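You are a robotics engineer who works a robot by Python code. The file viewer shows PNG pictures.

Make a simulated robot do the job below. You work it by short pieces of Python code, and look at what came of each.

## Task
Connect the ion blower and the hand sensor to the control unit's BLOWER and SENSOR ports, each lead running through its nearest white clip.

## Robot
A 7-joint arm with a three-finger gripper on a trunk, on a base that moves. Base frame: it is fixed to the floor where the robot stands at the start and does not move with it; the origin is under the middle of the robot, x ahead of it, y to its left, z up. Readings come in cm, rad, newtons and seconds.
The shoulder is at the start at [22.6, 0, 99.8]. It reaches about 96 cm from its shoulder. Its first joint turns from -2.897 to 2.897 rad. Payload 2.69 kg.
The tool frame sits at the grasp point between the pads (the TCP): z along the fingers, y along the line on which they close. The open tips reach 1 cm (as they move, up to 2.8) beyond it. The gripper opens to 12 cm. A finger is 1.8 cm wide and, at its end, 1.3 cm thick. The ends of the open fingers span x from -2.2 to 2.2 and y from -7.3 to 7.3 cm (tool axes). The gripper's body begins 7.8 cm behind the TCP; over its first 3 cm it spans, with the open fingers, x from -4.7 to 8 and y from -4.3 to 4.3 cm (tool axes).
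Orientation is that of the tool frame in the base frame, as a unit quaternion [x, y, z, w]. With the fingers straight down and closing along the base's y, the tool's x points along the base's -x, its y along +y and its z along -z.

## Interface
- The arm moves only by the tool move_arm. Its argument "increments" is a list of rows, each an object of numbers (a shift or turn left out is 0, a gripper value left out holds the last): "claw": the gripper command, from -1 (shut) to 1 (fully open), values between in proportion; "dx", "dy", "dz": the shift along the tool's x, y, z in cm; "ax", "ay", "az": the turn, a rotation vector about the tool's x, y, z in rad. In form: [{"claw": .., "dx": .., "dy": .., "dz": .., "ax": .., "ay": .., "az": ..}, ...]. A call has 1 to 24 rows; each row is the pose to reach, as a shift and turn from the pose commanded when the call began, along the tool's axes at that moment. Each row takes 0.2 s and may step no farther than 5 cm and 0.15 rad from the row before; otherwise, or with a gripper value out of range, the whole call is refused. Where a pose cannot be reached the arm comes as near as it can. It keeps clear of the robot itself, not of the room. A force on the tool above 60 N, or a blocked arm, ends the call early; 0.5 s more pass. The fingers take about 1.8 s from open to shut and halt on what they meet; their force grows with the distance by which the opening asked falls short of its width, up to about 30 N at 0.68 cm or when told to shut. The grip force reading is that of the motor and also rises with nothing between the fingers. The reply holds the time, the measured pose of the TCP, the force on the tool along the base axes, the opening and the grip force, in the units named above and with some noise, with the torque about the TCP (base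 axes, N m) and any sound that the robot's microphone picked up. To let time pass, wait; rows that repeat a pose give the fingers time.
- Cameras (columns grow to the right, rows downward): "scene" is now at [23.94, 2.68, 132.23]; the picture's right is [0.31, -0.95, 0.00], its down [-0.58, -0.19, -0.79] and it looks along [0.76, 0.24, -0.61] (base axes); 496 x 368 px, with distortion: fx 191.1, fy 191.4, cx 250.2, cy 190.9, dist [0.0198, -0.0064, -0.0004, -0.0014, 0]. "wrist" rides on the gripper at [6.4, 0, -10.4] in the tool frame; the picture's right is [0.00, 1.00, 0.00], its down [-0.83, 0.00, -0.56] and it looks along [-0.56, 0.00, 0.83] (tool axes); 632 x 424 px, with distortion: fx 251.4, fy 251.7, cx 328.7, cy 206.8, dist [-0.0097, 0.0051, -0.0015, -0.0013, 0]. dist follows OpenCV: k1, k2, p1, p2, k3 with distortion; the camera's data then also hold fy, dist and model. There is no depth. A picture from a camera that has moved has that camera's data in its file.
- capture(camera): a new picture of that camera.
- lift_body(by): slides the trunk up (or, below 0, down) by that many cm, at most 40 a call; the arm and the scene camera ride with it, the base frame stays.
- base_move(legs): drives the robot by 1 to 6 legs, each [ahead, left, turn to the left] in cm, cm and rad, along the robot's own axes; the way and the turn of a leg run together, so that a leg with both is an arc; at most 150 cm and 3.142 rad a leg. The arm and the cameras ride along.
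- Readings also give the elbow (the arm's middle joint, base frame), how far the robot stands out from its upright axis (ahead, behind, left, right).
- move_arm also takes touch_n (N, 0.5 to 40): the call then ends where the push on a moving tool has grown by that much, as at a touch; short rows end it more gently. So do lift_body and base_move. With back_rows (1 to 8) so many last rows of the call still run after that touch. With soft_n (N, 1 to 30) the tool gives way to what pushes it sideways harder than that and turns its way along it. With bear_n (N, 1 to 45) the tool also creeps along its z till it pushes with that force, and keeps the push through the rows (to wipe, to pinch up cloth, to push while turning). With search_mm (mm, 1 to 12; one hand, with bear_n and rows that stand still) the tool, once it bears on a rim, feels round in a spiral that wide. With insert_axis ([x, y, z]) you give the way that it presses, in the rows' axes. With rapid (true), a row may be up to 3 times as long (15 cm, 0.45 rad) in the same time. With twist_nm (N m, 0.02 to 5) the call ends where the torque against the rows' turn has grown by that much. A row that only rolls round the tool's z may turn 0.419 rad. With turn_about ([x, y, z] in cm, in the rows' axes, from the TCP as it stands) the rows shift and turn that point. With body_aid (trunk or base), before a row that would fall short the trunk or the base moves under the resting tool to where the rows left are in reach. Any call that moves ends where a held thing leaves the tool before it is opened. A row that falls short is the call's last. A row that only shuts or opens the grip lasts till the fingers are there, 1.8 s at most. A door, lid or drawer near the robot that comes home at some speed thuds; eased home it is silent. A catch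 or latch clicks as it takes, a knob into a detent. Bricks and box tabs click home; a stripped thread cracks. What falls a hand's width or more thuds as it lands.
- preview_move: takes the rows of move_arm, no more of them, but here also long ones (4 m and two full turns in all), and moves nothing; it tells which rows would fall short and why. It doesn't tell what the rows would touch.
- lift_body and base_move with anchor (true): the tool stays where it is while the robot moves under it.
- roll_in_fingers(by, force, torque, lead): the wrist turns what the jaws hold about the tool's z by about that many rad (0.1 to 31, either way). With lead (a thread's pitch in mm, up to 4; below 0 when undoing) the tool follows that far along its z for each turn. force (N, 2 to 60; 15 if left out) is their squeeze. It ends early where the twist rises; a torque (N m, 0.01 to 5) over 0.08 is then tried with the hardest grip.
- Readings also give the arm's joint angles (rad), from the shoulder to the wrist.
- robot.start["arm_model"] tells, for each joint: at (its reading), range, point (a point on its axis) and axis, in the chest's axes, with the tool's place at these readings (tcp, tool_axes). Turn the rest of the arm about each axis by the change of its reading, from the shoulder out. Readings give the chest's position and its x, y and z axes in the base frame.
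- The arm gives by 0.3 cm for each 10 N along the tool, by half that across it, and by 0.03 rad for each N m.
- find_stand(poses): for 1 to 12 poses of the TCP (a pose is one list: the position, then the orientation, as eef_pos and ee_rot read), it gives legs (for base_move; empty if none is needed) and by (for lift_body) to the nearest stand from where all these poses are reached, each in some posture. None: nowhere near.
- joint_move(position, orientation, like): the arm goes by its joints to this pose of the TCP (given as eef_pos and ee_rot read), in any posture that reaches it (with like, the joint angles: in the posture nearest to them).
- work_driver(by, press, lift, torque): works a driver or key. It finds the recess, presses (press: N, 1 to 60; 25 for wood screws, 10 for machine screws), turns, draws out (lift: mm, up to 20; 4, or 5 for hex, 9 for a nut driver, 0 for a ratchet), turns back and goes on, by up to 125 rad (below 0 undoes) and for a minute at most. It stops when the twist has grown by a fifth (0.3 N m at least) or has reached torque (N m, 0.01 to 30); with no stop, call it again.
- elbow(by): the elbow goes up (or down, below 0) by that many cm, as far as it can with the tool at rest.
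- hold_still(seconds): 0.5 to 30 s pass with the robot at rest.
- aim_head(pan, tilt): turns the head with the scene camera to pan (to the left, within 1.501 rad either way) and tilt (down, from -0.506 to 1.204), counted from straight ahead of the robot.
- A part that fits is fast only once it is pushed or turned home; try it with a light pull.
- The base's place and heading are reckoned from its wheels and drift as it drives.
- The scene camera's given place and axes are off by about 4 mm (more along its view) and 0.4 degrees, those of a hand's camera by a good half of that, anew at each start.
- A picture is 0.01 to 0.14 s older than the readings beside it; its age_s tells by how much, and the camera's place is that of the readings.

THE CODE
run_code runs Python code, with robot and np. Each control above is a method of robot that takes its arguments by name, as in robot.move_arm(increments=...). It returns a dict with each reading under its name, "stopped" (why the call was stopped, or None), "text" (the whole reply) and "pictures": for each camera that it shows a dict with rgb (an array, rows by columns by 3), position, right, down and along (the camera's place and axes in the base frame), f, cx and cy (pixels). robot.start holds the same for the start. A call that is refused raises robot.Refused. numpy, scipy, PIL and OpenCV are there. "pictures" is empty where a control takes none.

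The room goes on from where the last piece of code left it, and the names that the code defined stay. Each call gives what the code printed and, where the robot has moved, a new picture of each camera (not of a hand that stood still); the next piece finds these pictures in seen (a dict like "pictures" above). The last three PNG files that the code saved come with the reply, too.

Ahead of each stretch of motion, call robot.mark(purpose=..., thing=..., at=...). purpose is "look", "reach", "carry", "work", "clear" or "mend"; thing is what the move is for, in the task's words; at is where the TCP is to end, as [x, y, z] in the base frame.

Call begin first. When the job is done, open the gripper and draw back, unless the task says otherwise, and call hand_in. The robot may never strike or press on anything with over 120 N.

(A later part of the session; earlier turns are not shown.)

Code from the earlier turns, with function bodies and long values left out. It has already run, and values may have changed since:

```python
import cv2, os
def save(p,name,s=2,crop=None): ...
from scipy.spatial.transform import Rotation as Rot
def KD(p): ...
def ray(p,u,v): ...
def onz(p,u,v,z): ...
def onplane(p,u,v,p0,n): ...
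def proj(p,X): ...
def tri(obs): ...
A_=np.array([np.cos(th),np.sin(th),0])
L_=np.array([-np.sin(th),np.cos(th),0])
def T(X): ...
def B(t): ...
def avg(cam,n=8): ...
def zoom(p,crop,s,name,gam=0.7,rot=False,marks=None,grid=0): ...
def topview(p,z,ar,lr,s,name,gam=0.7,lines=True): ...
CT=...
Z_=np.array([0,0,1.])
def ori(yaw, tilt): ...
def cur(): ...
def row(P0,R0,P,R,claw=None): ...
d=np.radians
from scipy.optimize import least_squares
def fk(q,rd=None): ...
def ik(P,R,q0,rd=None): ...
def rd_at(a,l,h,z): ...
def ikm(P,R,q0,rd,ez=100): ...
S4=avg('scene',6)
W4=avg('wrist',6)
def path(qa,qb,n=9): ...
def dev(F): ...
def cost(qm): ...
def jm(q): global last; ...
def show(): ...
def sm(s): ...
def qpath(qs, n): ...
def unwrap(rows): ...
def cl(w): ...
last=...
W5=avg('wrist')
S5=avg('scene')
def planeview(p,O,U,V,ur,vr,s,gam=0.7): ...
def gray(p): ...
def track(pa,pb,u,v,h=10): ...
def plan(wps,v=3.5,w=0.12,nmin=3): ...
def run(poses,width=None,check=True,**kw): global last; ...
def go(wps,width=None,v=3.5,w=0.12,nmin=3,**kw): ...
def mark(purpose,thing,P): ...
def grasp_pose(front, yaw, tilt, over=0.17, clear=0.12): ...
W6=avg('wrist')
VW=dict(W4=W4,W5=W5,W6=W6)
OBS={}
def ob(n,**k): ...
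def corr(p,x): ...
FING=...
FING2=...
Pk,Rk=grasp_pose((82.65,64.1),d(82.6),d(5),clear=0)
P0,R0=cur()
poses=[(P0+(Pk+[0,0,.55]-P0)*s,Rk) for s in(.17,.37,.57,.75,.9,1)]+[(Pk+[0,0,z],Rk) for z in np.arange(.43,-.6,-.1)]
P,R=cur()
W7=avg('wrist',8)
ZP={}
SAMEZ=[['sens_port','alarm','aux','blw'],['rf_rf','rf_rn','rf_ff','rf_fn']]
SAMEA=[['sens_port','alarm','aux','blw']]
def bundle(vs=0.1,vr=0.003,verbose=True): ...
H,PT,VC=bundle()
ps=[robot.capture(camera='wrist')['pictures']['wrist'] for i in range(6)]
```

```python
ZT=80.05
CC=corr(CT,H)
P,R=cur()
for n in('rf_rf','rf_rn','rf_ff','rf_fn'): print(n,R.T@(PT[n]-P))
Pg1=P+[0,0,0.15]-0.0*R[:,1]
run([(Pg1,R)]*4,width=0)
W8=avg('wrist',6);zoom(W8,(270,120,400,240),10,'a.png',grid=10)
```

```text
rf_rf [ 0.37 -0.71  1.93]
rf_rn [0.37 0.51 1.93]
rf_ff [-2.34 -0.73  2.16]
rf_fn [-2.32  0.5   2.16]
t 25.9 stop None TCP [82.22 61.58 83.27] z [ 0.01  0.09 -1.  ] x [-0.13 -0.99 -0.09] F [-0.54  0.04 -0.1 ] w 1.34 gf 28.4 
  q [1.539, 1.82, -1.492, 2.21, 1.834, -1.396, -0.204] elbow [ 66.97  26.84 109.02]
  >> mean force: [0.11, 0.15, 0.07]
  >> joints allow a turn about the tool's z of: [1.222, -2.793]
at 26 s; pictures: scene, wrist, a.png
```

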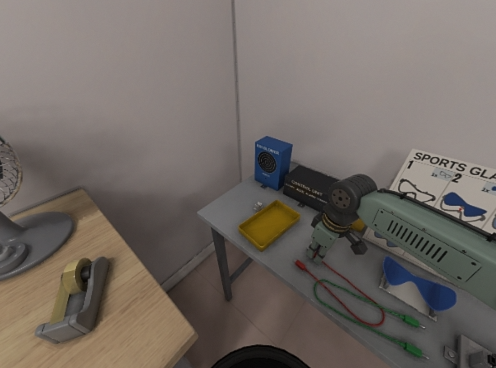

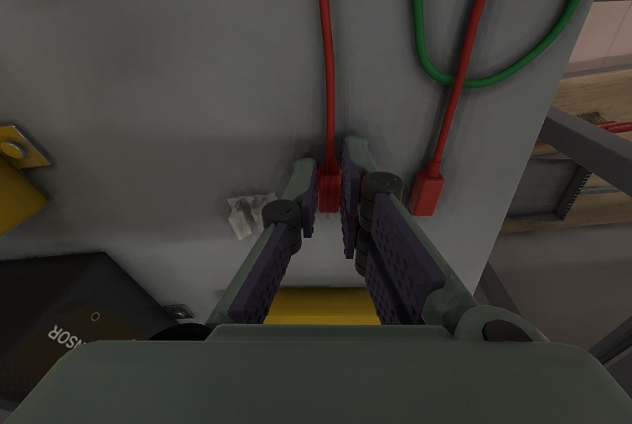

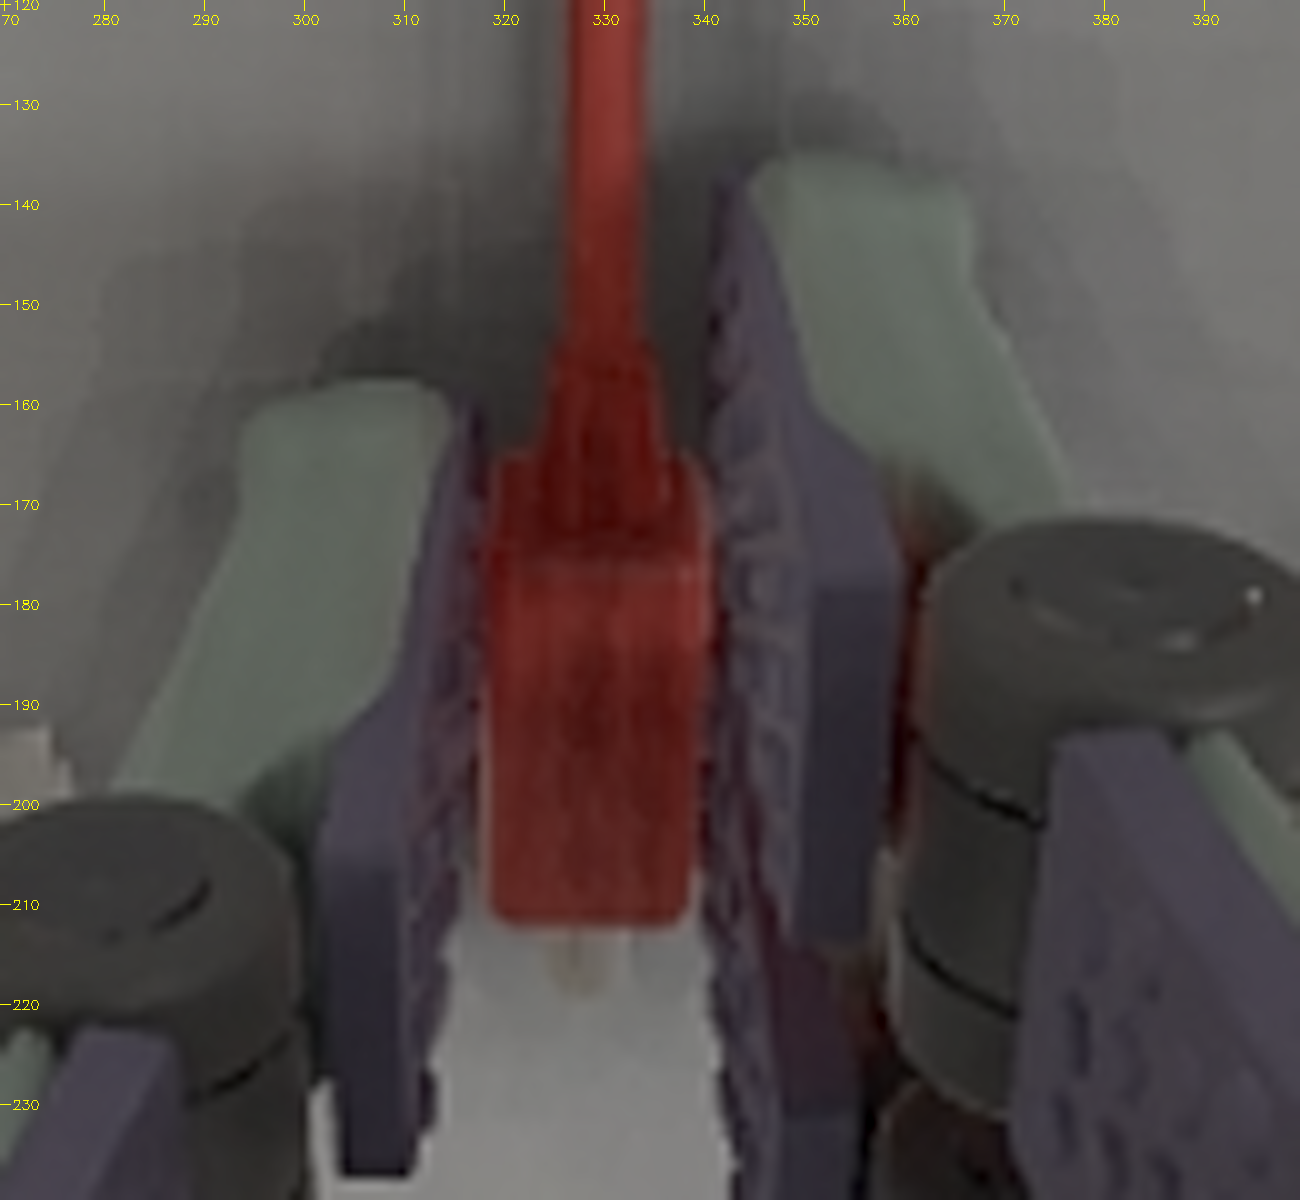

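```python
Ps,Rs=grasp_pose((91.7,58.8),d(45),d(5),clear=0.2)
mark("carry","red lead's far plug, aside to unthread the leads",Ps)
P,R=cur()
go([(B(T(P)+[0.8,-0.9,2.6]),ori(d(80),d(5))),(B([87,58.3,86.3]),ori(d(58),d(5))),(Ps+[0,0,0.9],Rs),(Ps,Rs)],width=0,v=1.8,w=0.1)
W9=avg('wrist',6);zoom(W9,(150,60,560,340),3.5,'a.png',grid=20)
```

```text
t 28.6 stop None TCP [89.83 57.09 83.29] z [ 0.06  0.06 -1.  ] x [-0.7  -0.71 -0.09] F [-0.18 -1.74  1.1 ] w 1.34 gf 29.7 
  q [1.548, 1.862, -1.567, 2.011, 1.817, -1.365, 0.234] elbow [ 66.37  26.87 109.98]
  >> joints allow a turn about the tool's z of: [1.047, -3.142]
at 29 s; pictures: scene, wrist, a.png
```

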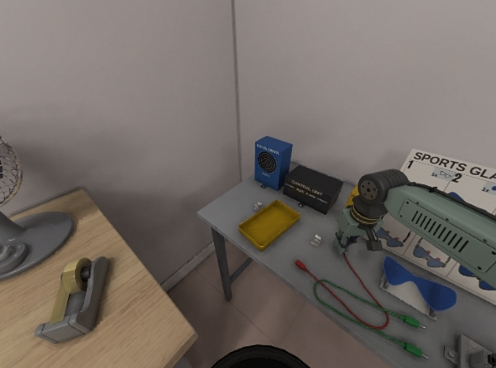

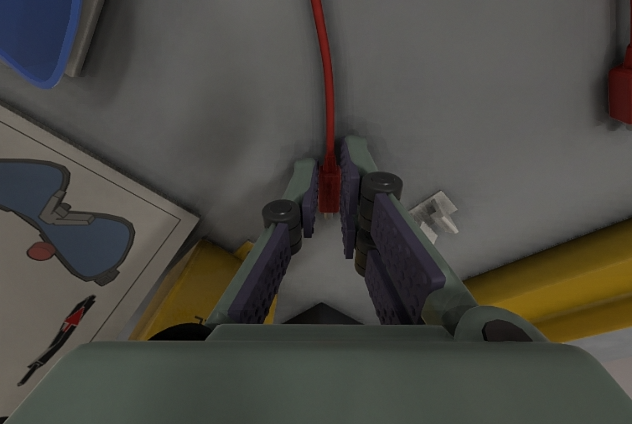

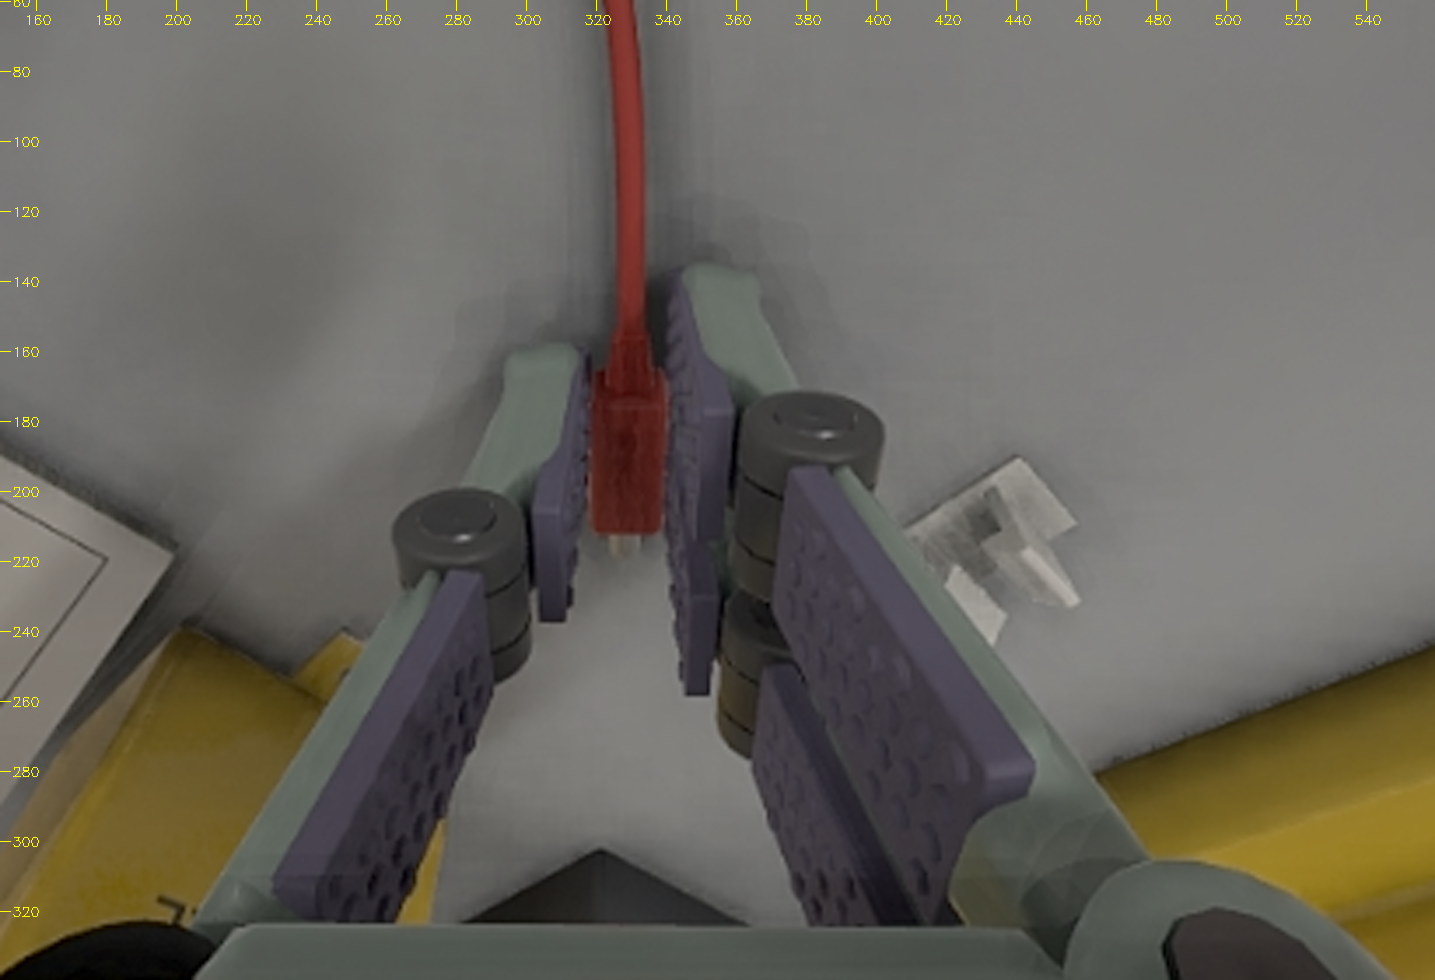

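```python
S9=avg('scene')
# scene camera correction from known points
so=[((312.5,251.7),(PT['rf_rf']+PT['rf_fn'])/2,S5),((325.3,214),PT['cu_br'],S4),((328.5,197.3),PT['cu_tr'],S4),((338.7,220.5),PT['sens_bl'],S4)]
for uv,X,p in so: print(uv,proj(p,X))
W4c=corr(W4,H+VC['W4'])
print('Gf rear top from W4',T(onz(W4c,17,66,81.1)),'relief end',T(onz(W4c,28.5,68,80.6)),'Gn relief end',T(onz(W4c,3,9,80.6)))
for n,(u,v,z) in dict(gf_rear=(405,317,81.1),gf_front=(418,323,81.1),gf_tip=(425,327,80.6),gn_rear=(407,344.5,81.1),gn_front=(421.5,352,81.1),gn_tip=(428.5,358,80.6),plate_l=(378.5,286,80.3),plate_r=(436,320.5,80.3),tab=(444,345,80.2)).items(): print(n,T(onz(S9,u,v,z)))
topview(S9,80.5,(66,102),(22,76),26,'a.png')
```

```text
(312.5, 251.7) [[314.11 252.94]]
(325.3, 214) [[326.04 215.99]]
(328.5, 197.3) [[332.85 197.14]]
(338.7, 220.5) [[339.69 222.76]]
Gf rear top from W4 [80.75 38.99 81.1 ] relief end [80.68 39.75 80.6 ] Gn relief end [74.99 38.54 80.6 ]
gf_rear [81.   39.26 81.1 ]
gf_front [81.56 36.83 81.1 ]
gf_tip [82.04 35.35 80.6 ]
gn_rear [75.36 37.97 81.1 ]
gn_front [75.9 35.5 81.1]
gn_tip [76.   34.09 80.6 ]
plate_l [85.27 45.58 80.3 ]
plate_r [85.5  33.48 80.3 ]
tab [81.05 31.69 80.2 ]
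at 29 s; pictures: a.png
```

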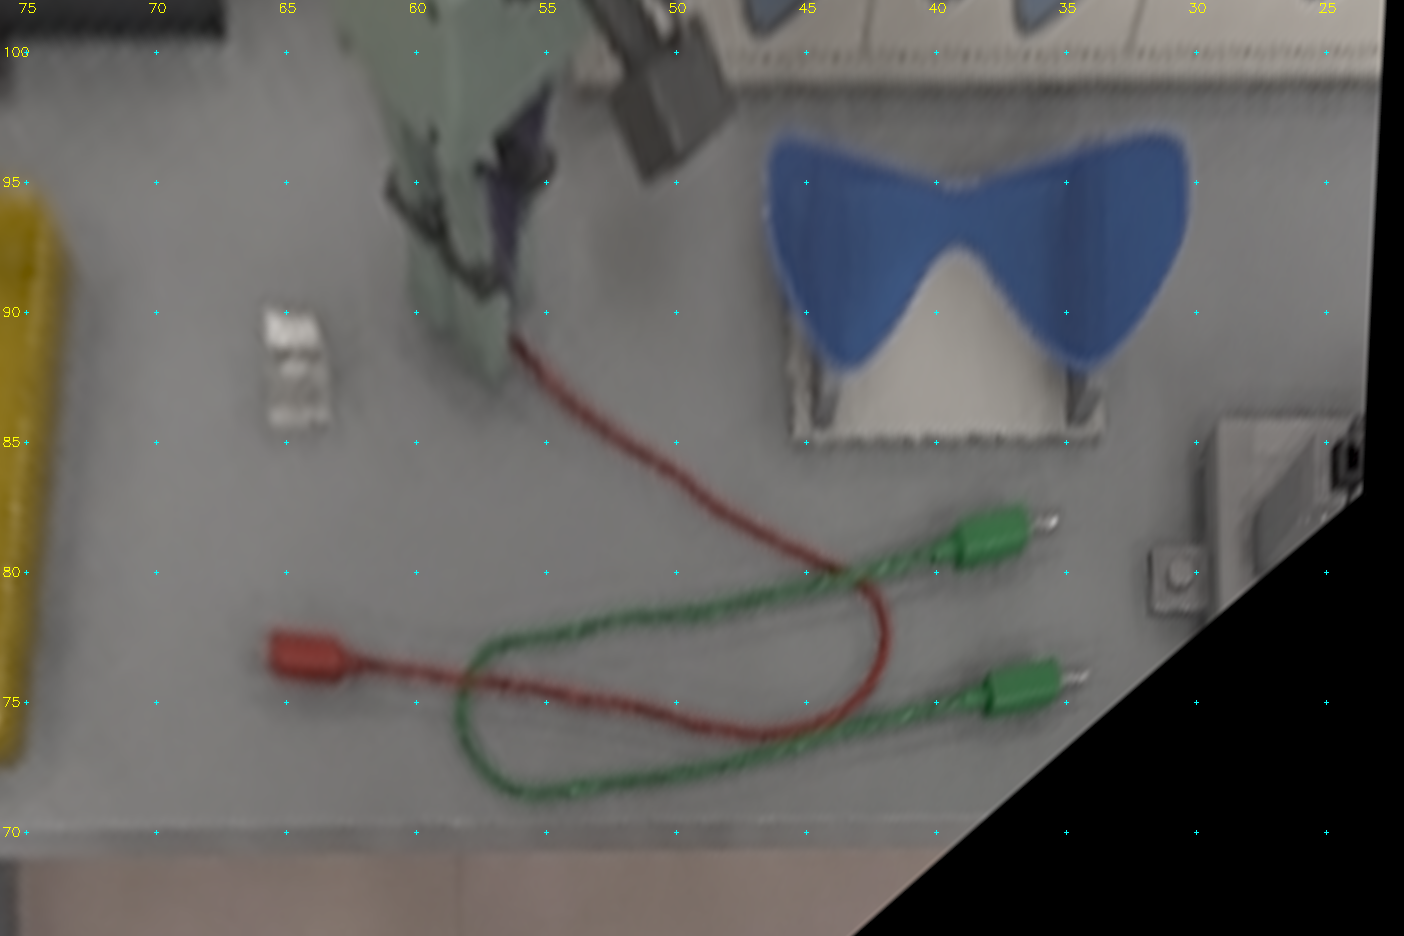

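```python
P,R=cur();P_rf,R_rf=P,R
Pk,Rk=grasp_pose((81.5,36.4),d(-77),d(5))
mark("clear","red lead's far plug",P+[0,0,4])
run([(P,R)],width=2.8)
mark("reach","green lead's far plug",Pk)
go([(P+[0,0,3.5],R),(B([86,50,92]),ori(d(-5),d(5))),(Pk+[0,0,6.5],ori(d(-66),d(5))),(Pk+[0,0,3.0],Rk)],width=2.8,v=3,w=0.135)
W10=avg('wrist');zoom(W10,(220,90,440,240),6.5,'a.png',grid=10)
```

```text
t 29.3 stop None TCP [89.83 57.1  83.29] z [ 0.06  0.06 -1.  ] x [-0.7  -0.71 -0.09] F [0.17 0.79 0.2 ] w 2.79 gf 0.0 
  q [1.548, 1.862, -1.567, 2.011, 1.817, -1.365, 0.234] elbow [ 66.37  26.87 109.98]
  >> mean force: [-0.19, -0.35, 0.15]
  >> joints allow a turn about the tool's z of: [1.047, -3.142]
t 33.8 stop None TCP [80.86 39.09 86.11] z [ 0.01 -0.09 -1.  ] x [-0.21  0.97 -0.09] F [-0.57 -0.5   0.2 ] w 2.79 gf 0.1 
  q [2.044, 1.89, -1.445, 2.185, 1.829, -1.532, 2.077] elbow [ 51.18  19.71 111.48]
  >> joints allow a turn about the tool's z of: [0.349, -5.061]
at 34 s; pictures: scene, wrist, a.png
```

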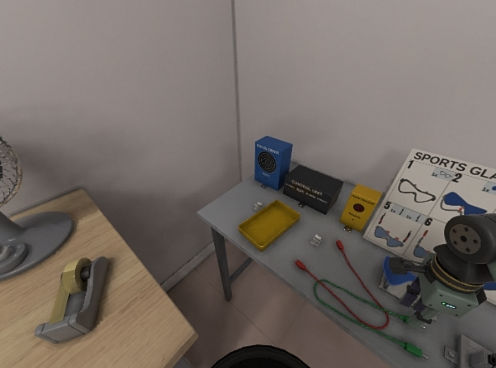

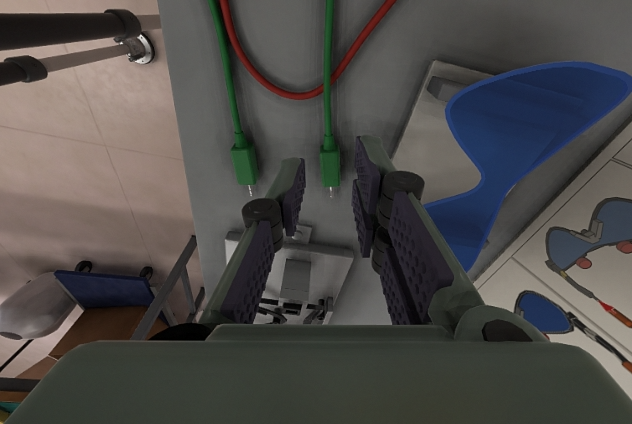

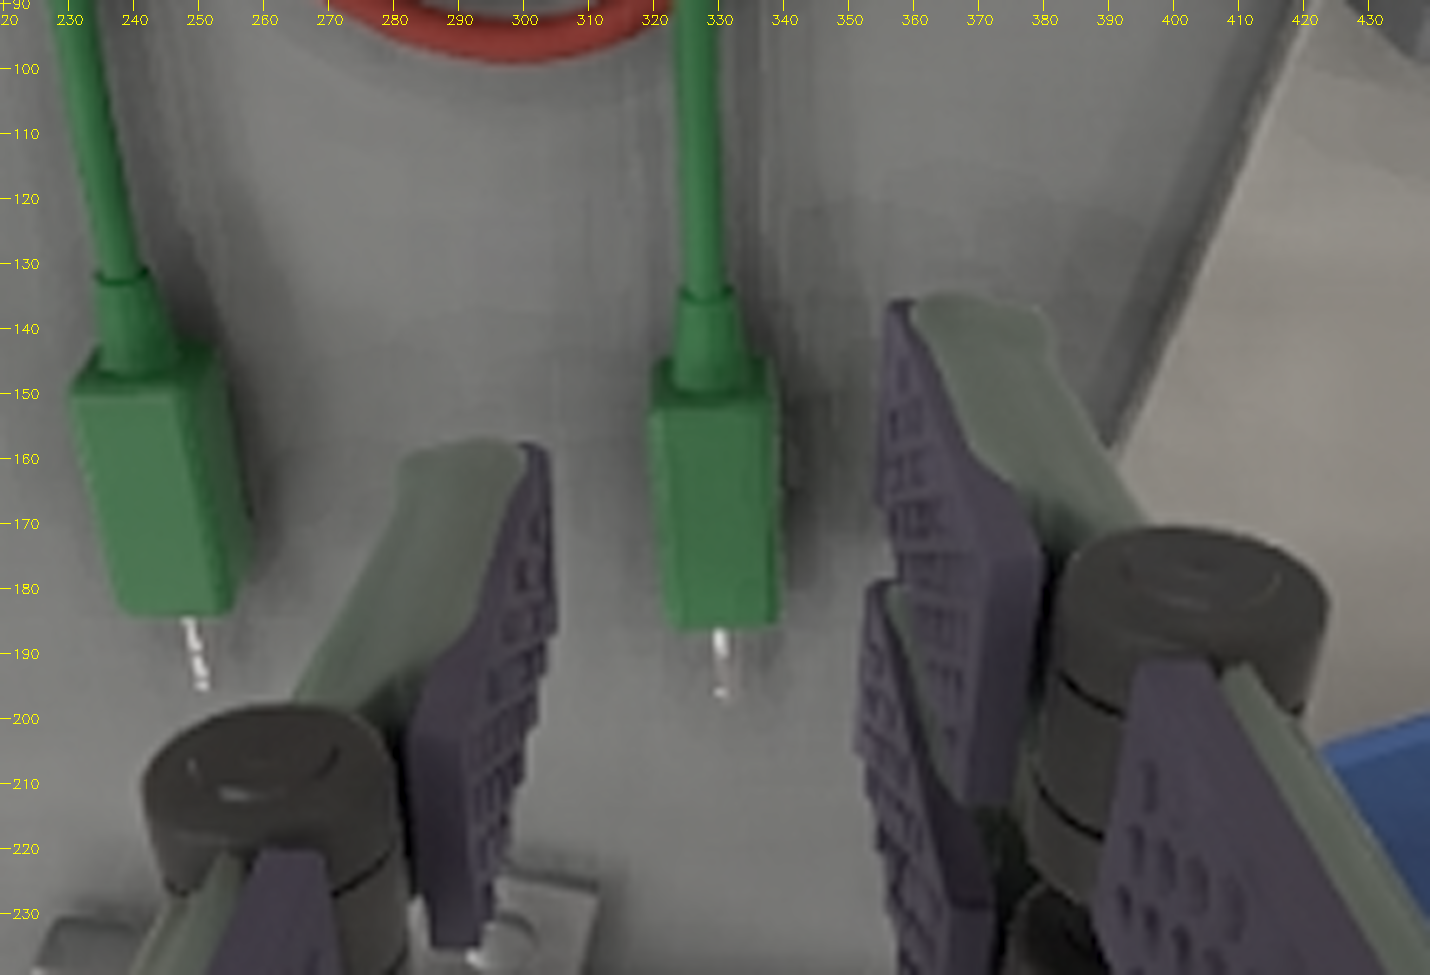

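```python
from scipy.spatial import ConvexHull
def sph(n=60):
    i=np.arange(n)+.5;ph=np.arccos(1-2*i/n);t=np.pi*(1+5**.5)*i
    return np.r_[np.c_[np.cos(t)*np.sin(ph),np.sin(t)*np.sin(ph),np.cos(ph)],np.eye(3),-np.eye(3)]
SP=sph()
def boxpts(Lb,w,h,r):
    c=np.array([[x,y,z] for x in(-Lb+r,-r) for y in(-w/2+r,w/2-r) for z in(-h/2+r,h/2-r)])
    return (c[:,None]+r*SP[None]).reshape(-1,3)
def colmap(p,col):
    f=p['f32']
    if col=='g': return f[...,1]-0.5*(f[...,0]+f[...,2])
    return f[...,0]-0.5*(f[...,1]+f[...,2])
def contour(p,col,box,frac=0.5):
    m=colmap(p,col)[box[1]:box[3],box[0]:box[2]];s=8
    M=cv2.resize(m,None,fx=s,fy=s,interpolation=cv2.INTER_CUBIC)
    bg=np.percentile(m,15);loc=cv2.dilate(cv2.GaussianBlur(M,(0,0),4),np.ones((33,33)))
    k=((M-bg)>np.maximum(frac*(loc-bg),6)).astype(np.uint8)
    cs=cv2.findContours(k,cv2.RETR_EXTERNAL,cv2.CHAIN_APPROX_NONE)[0];c=max(cs,key=len)[:,0].astype(float)
    c=c[(c[:,0]>1)&(c[:,1]>1)&(c[:,0]<k.shape[1]-2)&(c[:,1]<k.shape[0]-2)][::5]
    return (c+.5)/s-.5+[box[0],box[1]]
def sdist(U,c):
    e=ConvexHull(U).equations;return (c@e[:,:2].T+e[:,2]).max(1)
def plugR(yaw,pitch=0,roll=0):
    f=np.cos(yaw)*A_+np.sin(yaw)*L_;M=np.stack([f,np.cross(Z_,f),Z_],1)
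    return M@Rot.from_euler('yx',[-pitch,roll]).as_matrix()
ang=np.linspace(0,2*np.pi,16,endpoint=False)
def ringpts(x,r): return np.c_[np.full(16,x),r*np.cos(ang),r*np.sin(ang)]
def plugres(cam,c,F,R,dm):
    Lb,w,h,r=dm
    d1=sdist(proj(cam,F+boxpts(Lb,w,h,r)@R.T),c)
    d2=sdist(proj(cam,F+np.r_[ringpts(-Lb,.36),ringpts(-Lb-1.0,.27)]@R.T),c)
    d3=sdist(proj(cam,F+np.r_[ringpts(-Lb,.2),ringpts(-Lb-2.5,.2)]@R.T),c)
    return np.minimum(np.minimum(d1,d2),d3)
DM=np.array([2.65,1.2,1.15,0.1])
def fit_table(items,init,freedim=False):
    # items: list of (cam,contour,plug index)
    def f(x):
        dm=x[-4:] if freedim else DM
        r=[plugres(cam,c,B([x[3*i],x[3*i+1],ZT+dm[2]/2]),plugR(x[3*i+2]),dm) for cam,c,i in items]
        return np.concatenate(r)
    s=least_squares(f,np.r_[np.ravel(init),DM if freedim else []],loss='soft_l1',f_scale=.3,diff_step=1e-5,x_scale=.1)
    return s.x,np.sqrt(np.mean(s.fun**2))
W10c=corr(W10,H)
c1=contour(W10,'g',(312,132,346,192));c2=contour(W10,'g',(224,130,264,190))
print(fit_table([(W10c,c1,0),(W10c,c2,1)],[[81.5,36.4,d(-77)],[75.7,35.2,d(-78)]],True))
it=[(corr(W4,H+VC['W4']),contour(W4,'r',(198,136,230,164)),0),(corr(W5,H+VC['W5']),contour(W5,'r',(290,86,316,130)),0),(corr(W6,H+VC['W6']),contour(W6,'r',(313,132,345,190)),0),(corr(W7,H+VC['W7']),contour(W7,'r',(309,155,344,219)),0)]
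print(fit_table(it,[[82.65,64.1,d(82.6)]],True))
zoom(W10,(220,120,350,205),10,'a.png',marks=np.r_[c1,c2])
```

```text
(array([81.39, 36.41, -1.29, 75.61, 35.25, -1.36,  2.67,  1.26,  1.36,  0.21]), np.float64(0.24277862656674268))
(array([82.66, 64.14,  1.43,  2.78,  1.25,  1.16,  0.19]), np.float64(0.28635196559495746))
at 34 s; pictures: a.png
```

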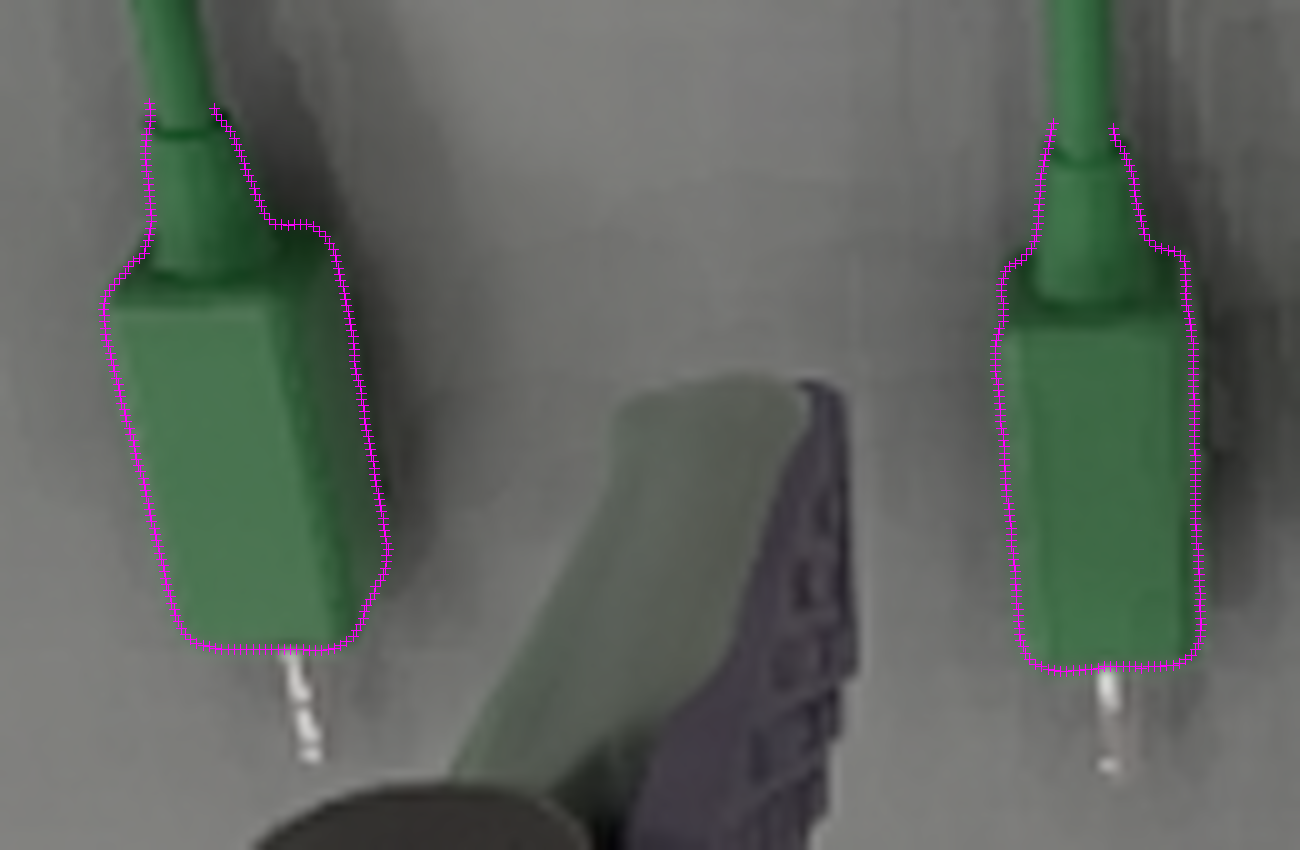

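```python
DM=np.array([2.72,1.25,1.24,0.19])
x,e=fit_table([(W10c,c1,0),(W10c,c2,1)],[[81.5,36.4,d(-77)],[75.7,35.2,d(-78)]]);print(x[:2],np.degrees(x[2]),x[3:5],np.degrees(x[5]),e)
print('pin tip',T(onz(W10c,330.6,197.5,ZT+.6)),T(onz(W10c,250.8,196.5,ZT+.6)))
Pk,Rk=grasp_pose(x[:2],x[2],d(5),over=0.25,clear=0.17)
go([(Pk,Rk)],width=2.8,v=1.0,touch_n=4)
if not last['stopped']:
    run([cur()]*3,width=0)
W11=avg('wrist');zoom(W11,(270,120,400,240),10,'a.png',grid=10)
```

```text
[81.41 36.34] -74.26407635472205 [75.59 35.17] -78.34666164489248 0.3194923891497835
pin tip [81.71 35.02 80.65] [75.8  33.74 80.65]
t 35.4 stop None TCP [80.77 38.82 83.14] z [ 0.03 -0.08 -1.  ] x [-0.27  0.96 -0.09] F [-0.37  1.14  0.2 ] w 2.79 gf 0.1 
  q [2.049, 1.861, -1.508, 2.215, 1.759, -1.484, 2.03] elbow [ 51.22  19.53 110.09]
  >> joints allow a turn about the tool's z of: [0.873, -5.061]
t 36.5 stop None TCP [80.78 38.81 83.14] z [ 0.03 -0.08 -1.  ] x [-0.27  0.96 -0.09] F [ 0.53 -0.99 -0.3 ] w 1.31 gf 30.2 
  q [2.049, 1.861, -1.508, 2.215, 1.759, -1.484, 2.03] elbow [ 51.22  19.53 110.09]
  >> mean force: [-0.16, -0.05, 0.15]
  >> joints allow a turn about the tool's z of: [0.873, -5.061]
at 37 s; pictures: scene, wrist, a.png
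```

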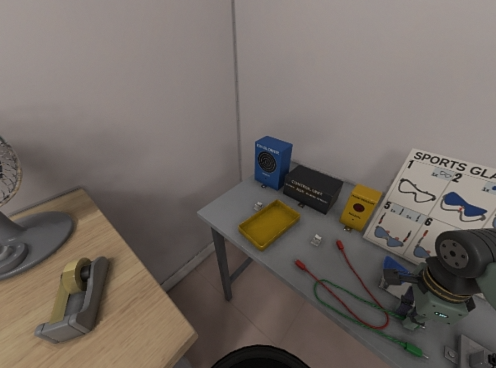

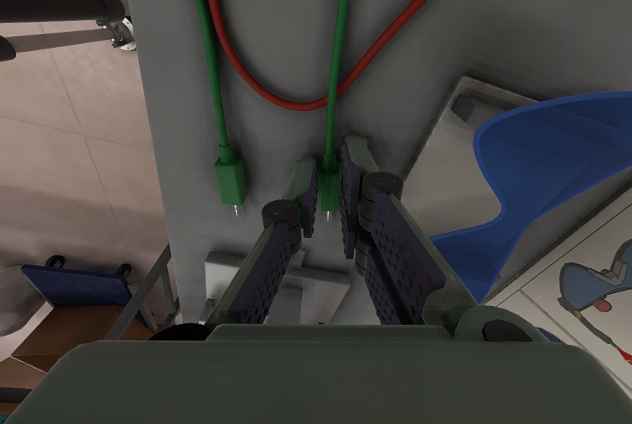

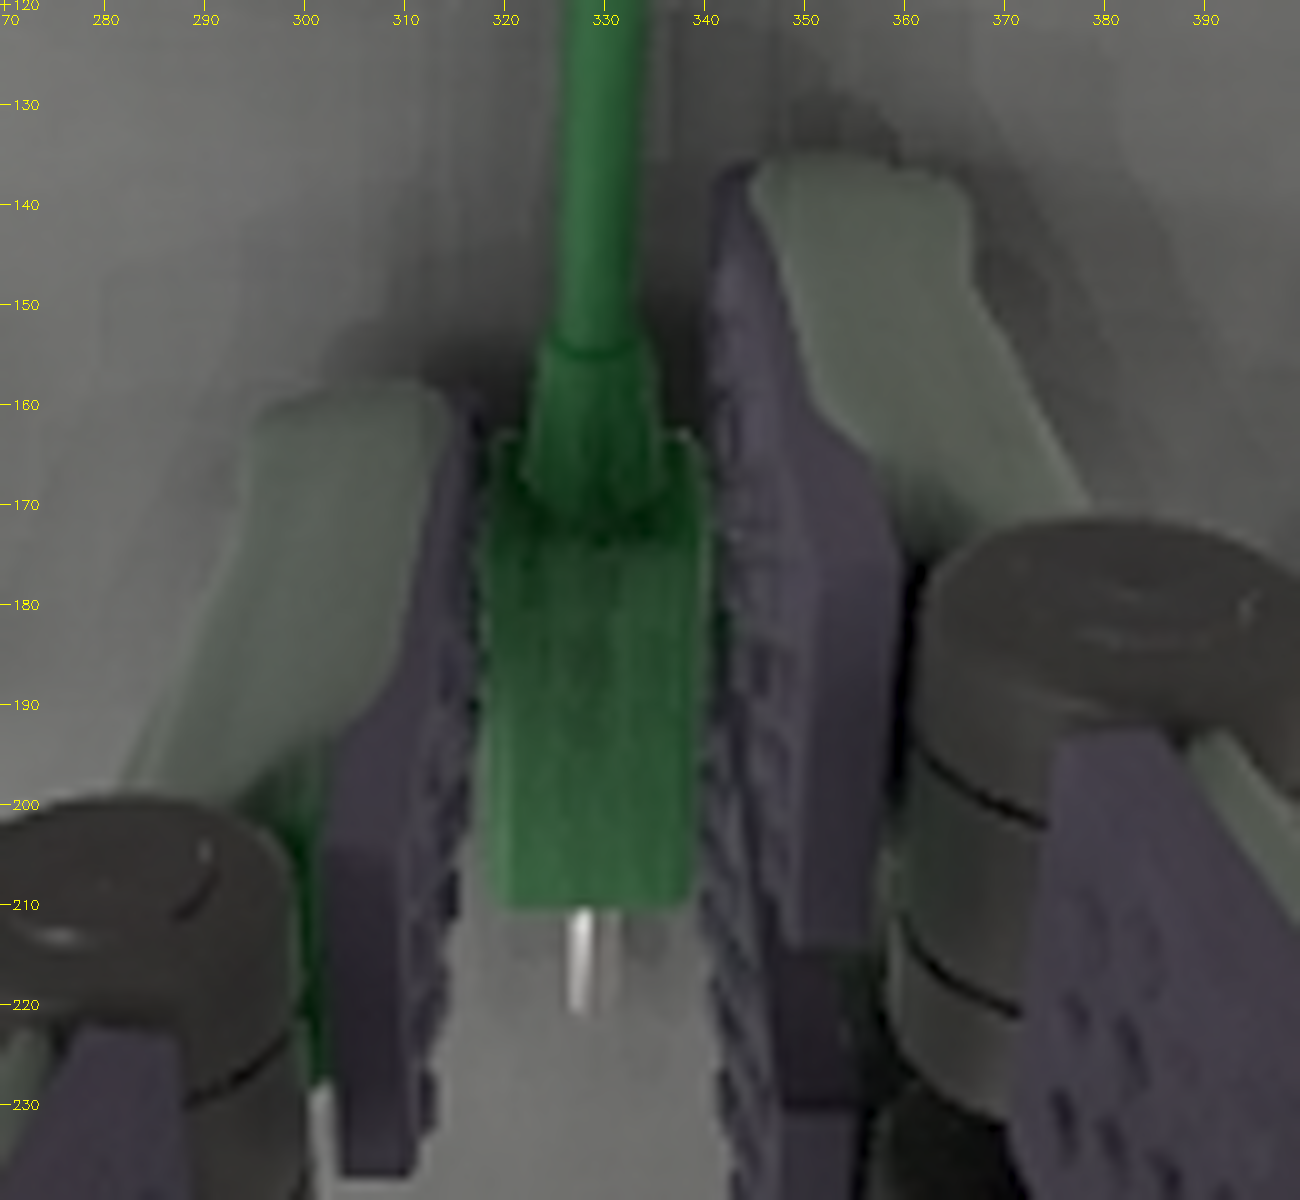

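```python
def toolpose(p):
    # precise tool pose from a wrist picture's camera data
    M=np.stack([p['right'],p['down'],p['along']],1);Mt=np.stack([CT['right'],CT['down'],CT['along']],1)
    R=Rot.from_matrix(M@Mt.T).as_matrix();return p['position']-R@CT['position'],R
def inhand(p,vfront,ufront,tipuv,pinlen):
    P,R=toolpose(p);c=corr(p,H)
    Ft=onz(c,ufront,vfront,ZT+1.17);F=Ft.copy();F[2]=ZT+.6
    f=-R[:,0].copy();f[2]=0;f/=np.linalg.norm(f)
    F+=f*0.03
    tip=onz(c,*tipuv,ZT+.68)
    print('front',R.T@(F-P),'tip seen',R.T@(tip-P),'pin',(tip-F)@f,'lead over finger',(F-(P+R@[-2.2,0,2.8]))@f,'tilt',np.degrees(np.arcsin(-R[2,0])))
    return R.T@(F-P),R.T@f
Fh,fh=inhand(W11,210.5,328.8,(328.8,221.3),1.4)
print('red earlier');_=inhand(W8,212.3,328.6,(328,219.5),1.0)
print(toolpose(W11)[0],cur()[0])
```

```text
front [-2.21 -0.    2.73] tip seen [-3.51  0.    2.76] pin 1.299154037805389 lead over finger 0.004183281415505674 tilt 5.145832414857743
red earlier
front [-2.31 -0.01  2.68] tip seen [-3.31 -0.05  2.69] pin 0.9969033246640282 lead over finger 0.093237072170306 tilt 5.256218585167404
[88.77 12.08 83.17] [88.79 12.14 83.14]
at 37 s; pictures: none, as the robot has not moved
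```

```python
def pose_for(F,yaw=0,tilt=None):
    # tool pose that puts the plug's front centre at F, pointing along yaw, level
    f=np.cos(yaw)*A_+np.sin(yaw)*L_
    yh=np.cross(-np.array([0,0,1.]),fh);yh/=np.linalg.norm(yh)
    Mh=np.stack([fh,yh,np.cross(fh,yh)],1);Mw=plugR(yaw)
    R=Mw@Mh.T
    return F-R@Fh,R
sock=PT['sens_port']
Pi,Ri=pose_for(sock-A_*(1.35+1.0));print(T(Pi),T(Ri[:,2]),T(Ri[:,1]))
mark("carry","green lead's plug to the SENSOR port",pose_for(sock)[0])
P,R=cur()
go([(B(T(P)+[0,1.2,5]),R),(B([84.5,48.5,95.5]),ori(d(-50),d(5))),(B([88.5,60,95]),ori(d(-18),d(5))),(B([92.5,68,89.5]),ori(d(-2),d(5))),(Pi,Ri)],width=0,v=2.6,w=0.11)
W12=avg('wrist');zoom(W12,(180,150,480,330),5,'a.png',grid=10)
```

```text
[95.53 69.61 86.34] [ 0.09 -0.   -1.  ] [-0.  1. -0.]
t 40.9 stop None TCP [95.46 69.54 86.26] z [ 0.09 -0.01 -1.  ] x [-1.    0.   -0.09] F [-0.28  0.86  0.1 ] w 1.31 gf 29.3 
  q [1.124, 1.784, -1.501, 1.71, 1.707, -1.578, 1.168] elbow [ 76.08  38.12 107.78]
  >> joints allow a turn about the tool's z of: [1.92, -4.189]
at 41 s; pictures: scene, wrist, a.png
```

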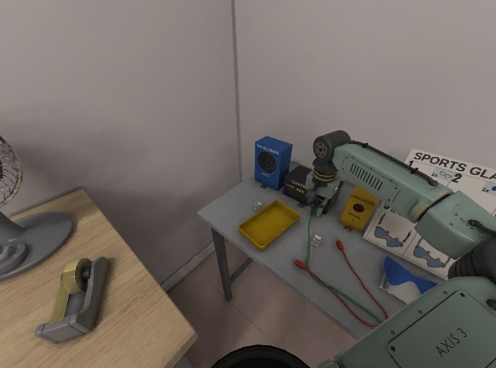

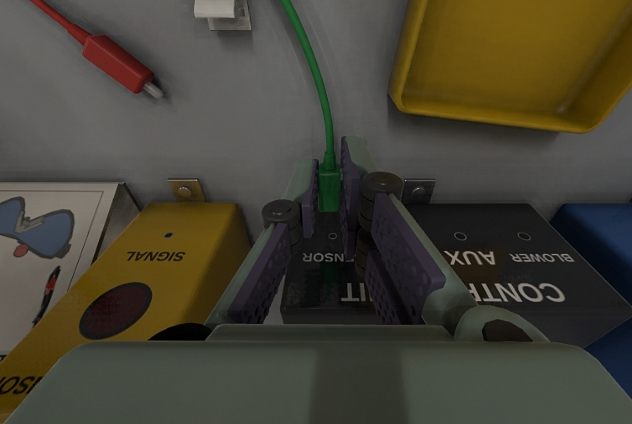

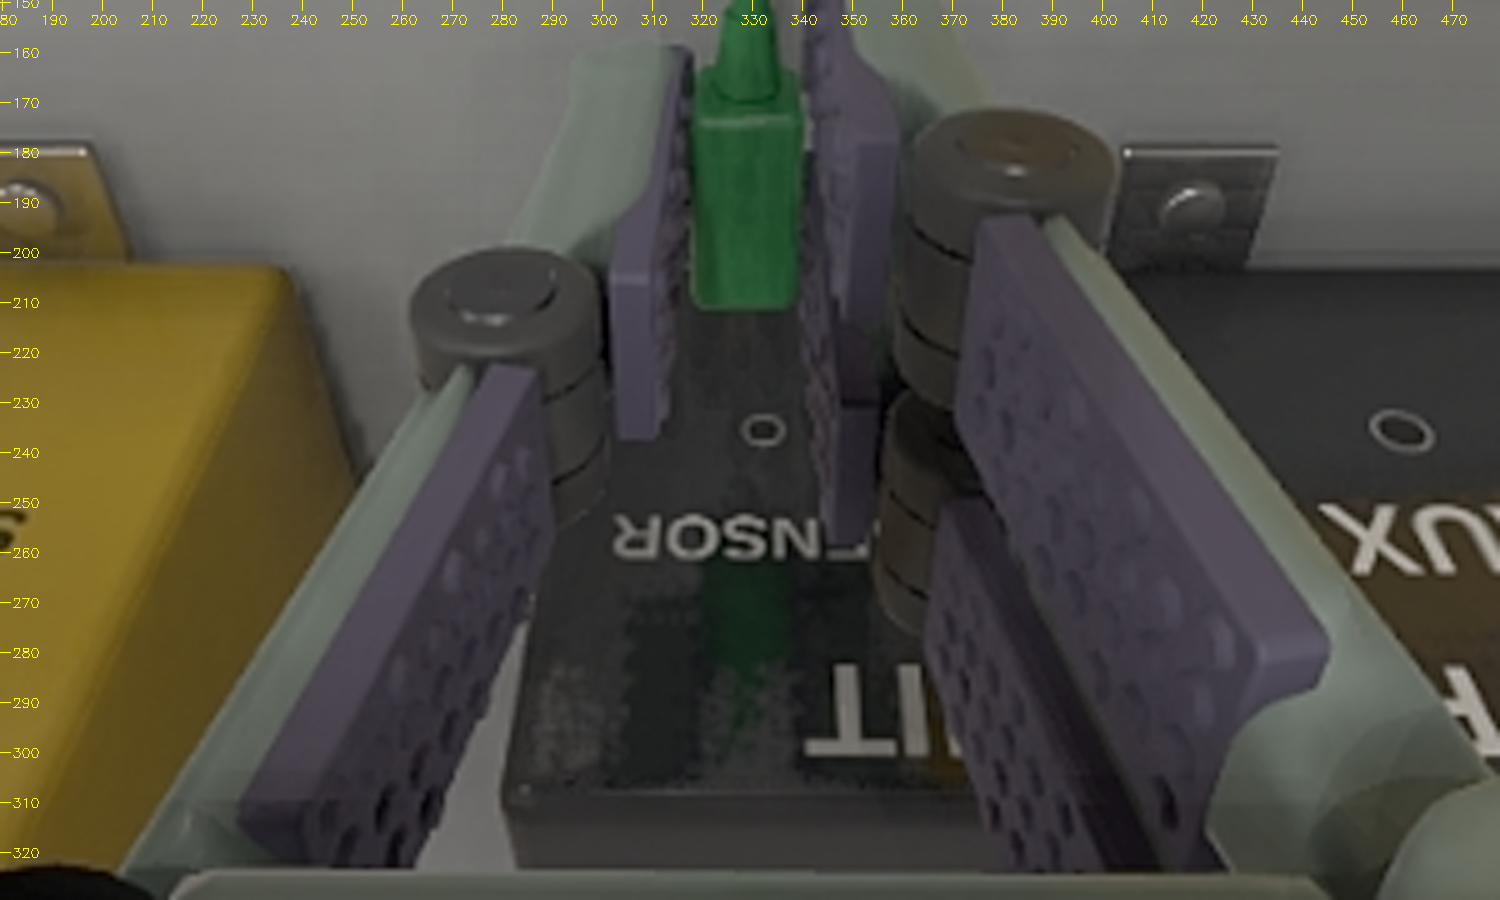

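```python
zoom(W12,(305,195,355,250),20,'a.png',grid=5,gam=0.5)
zoom(W12,(120,165,260,260),10,'b.png',grid=10)
zoom(W12,(395,165,590,265),8,'c.png',grid=10)
```

```text
at 41 s; pictures: a.png, b.png, c.png
```

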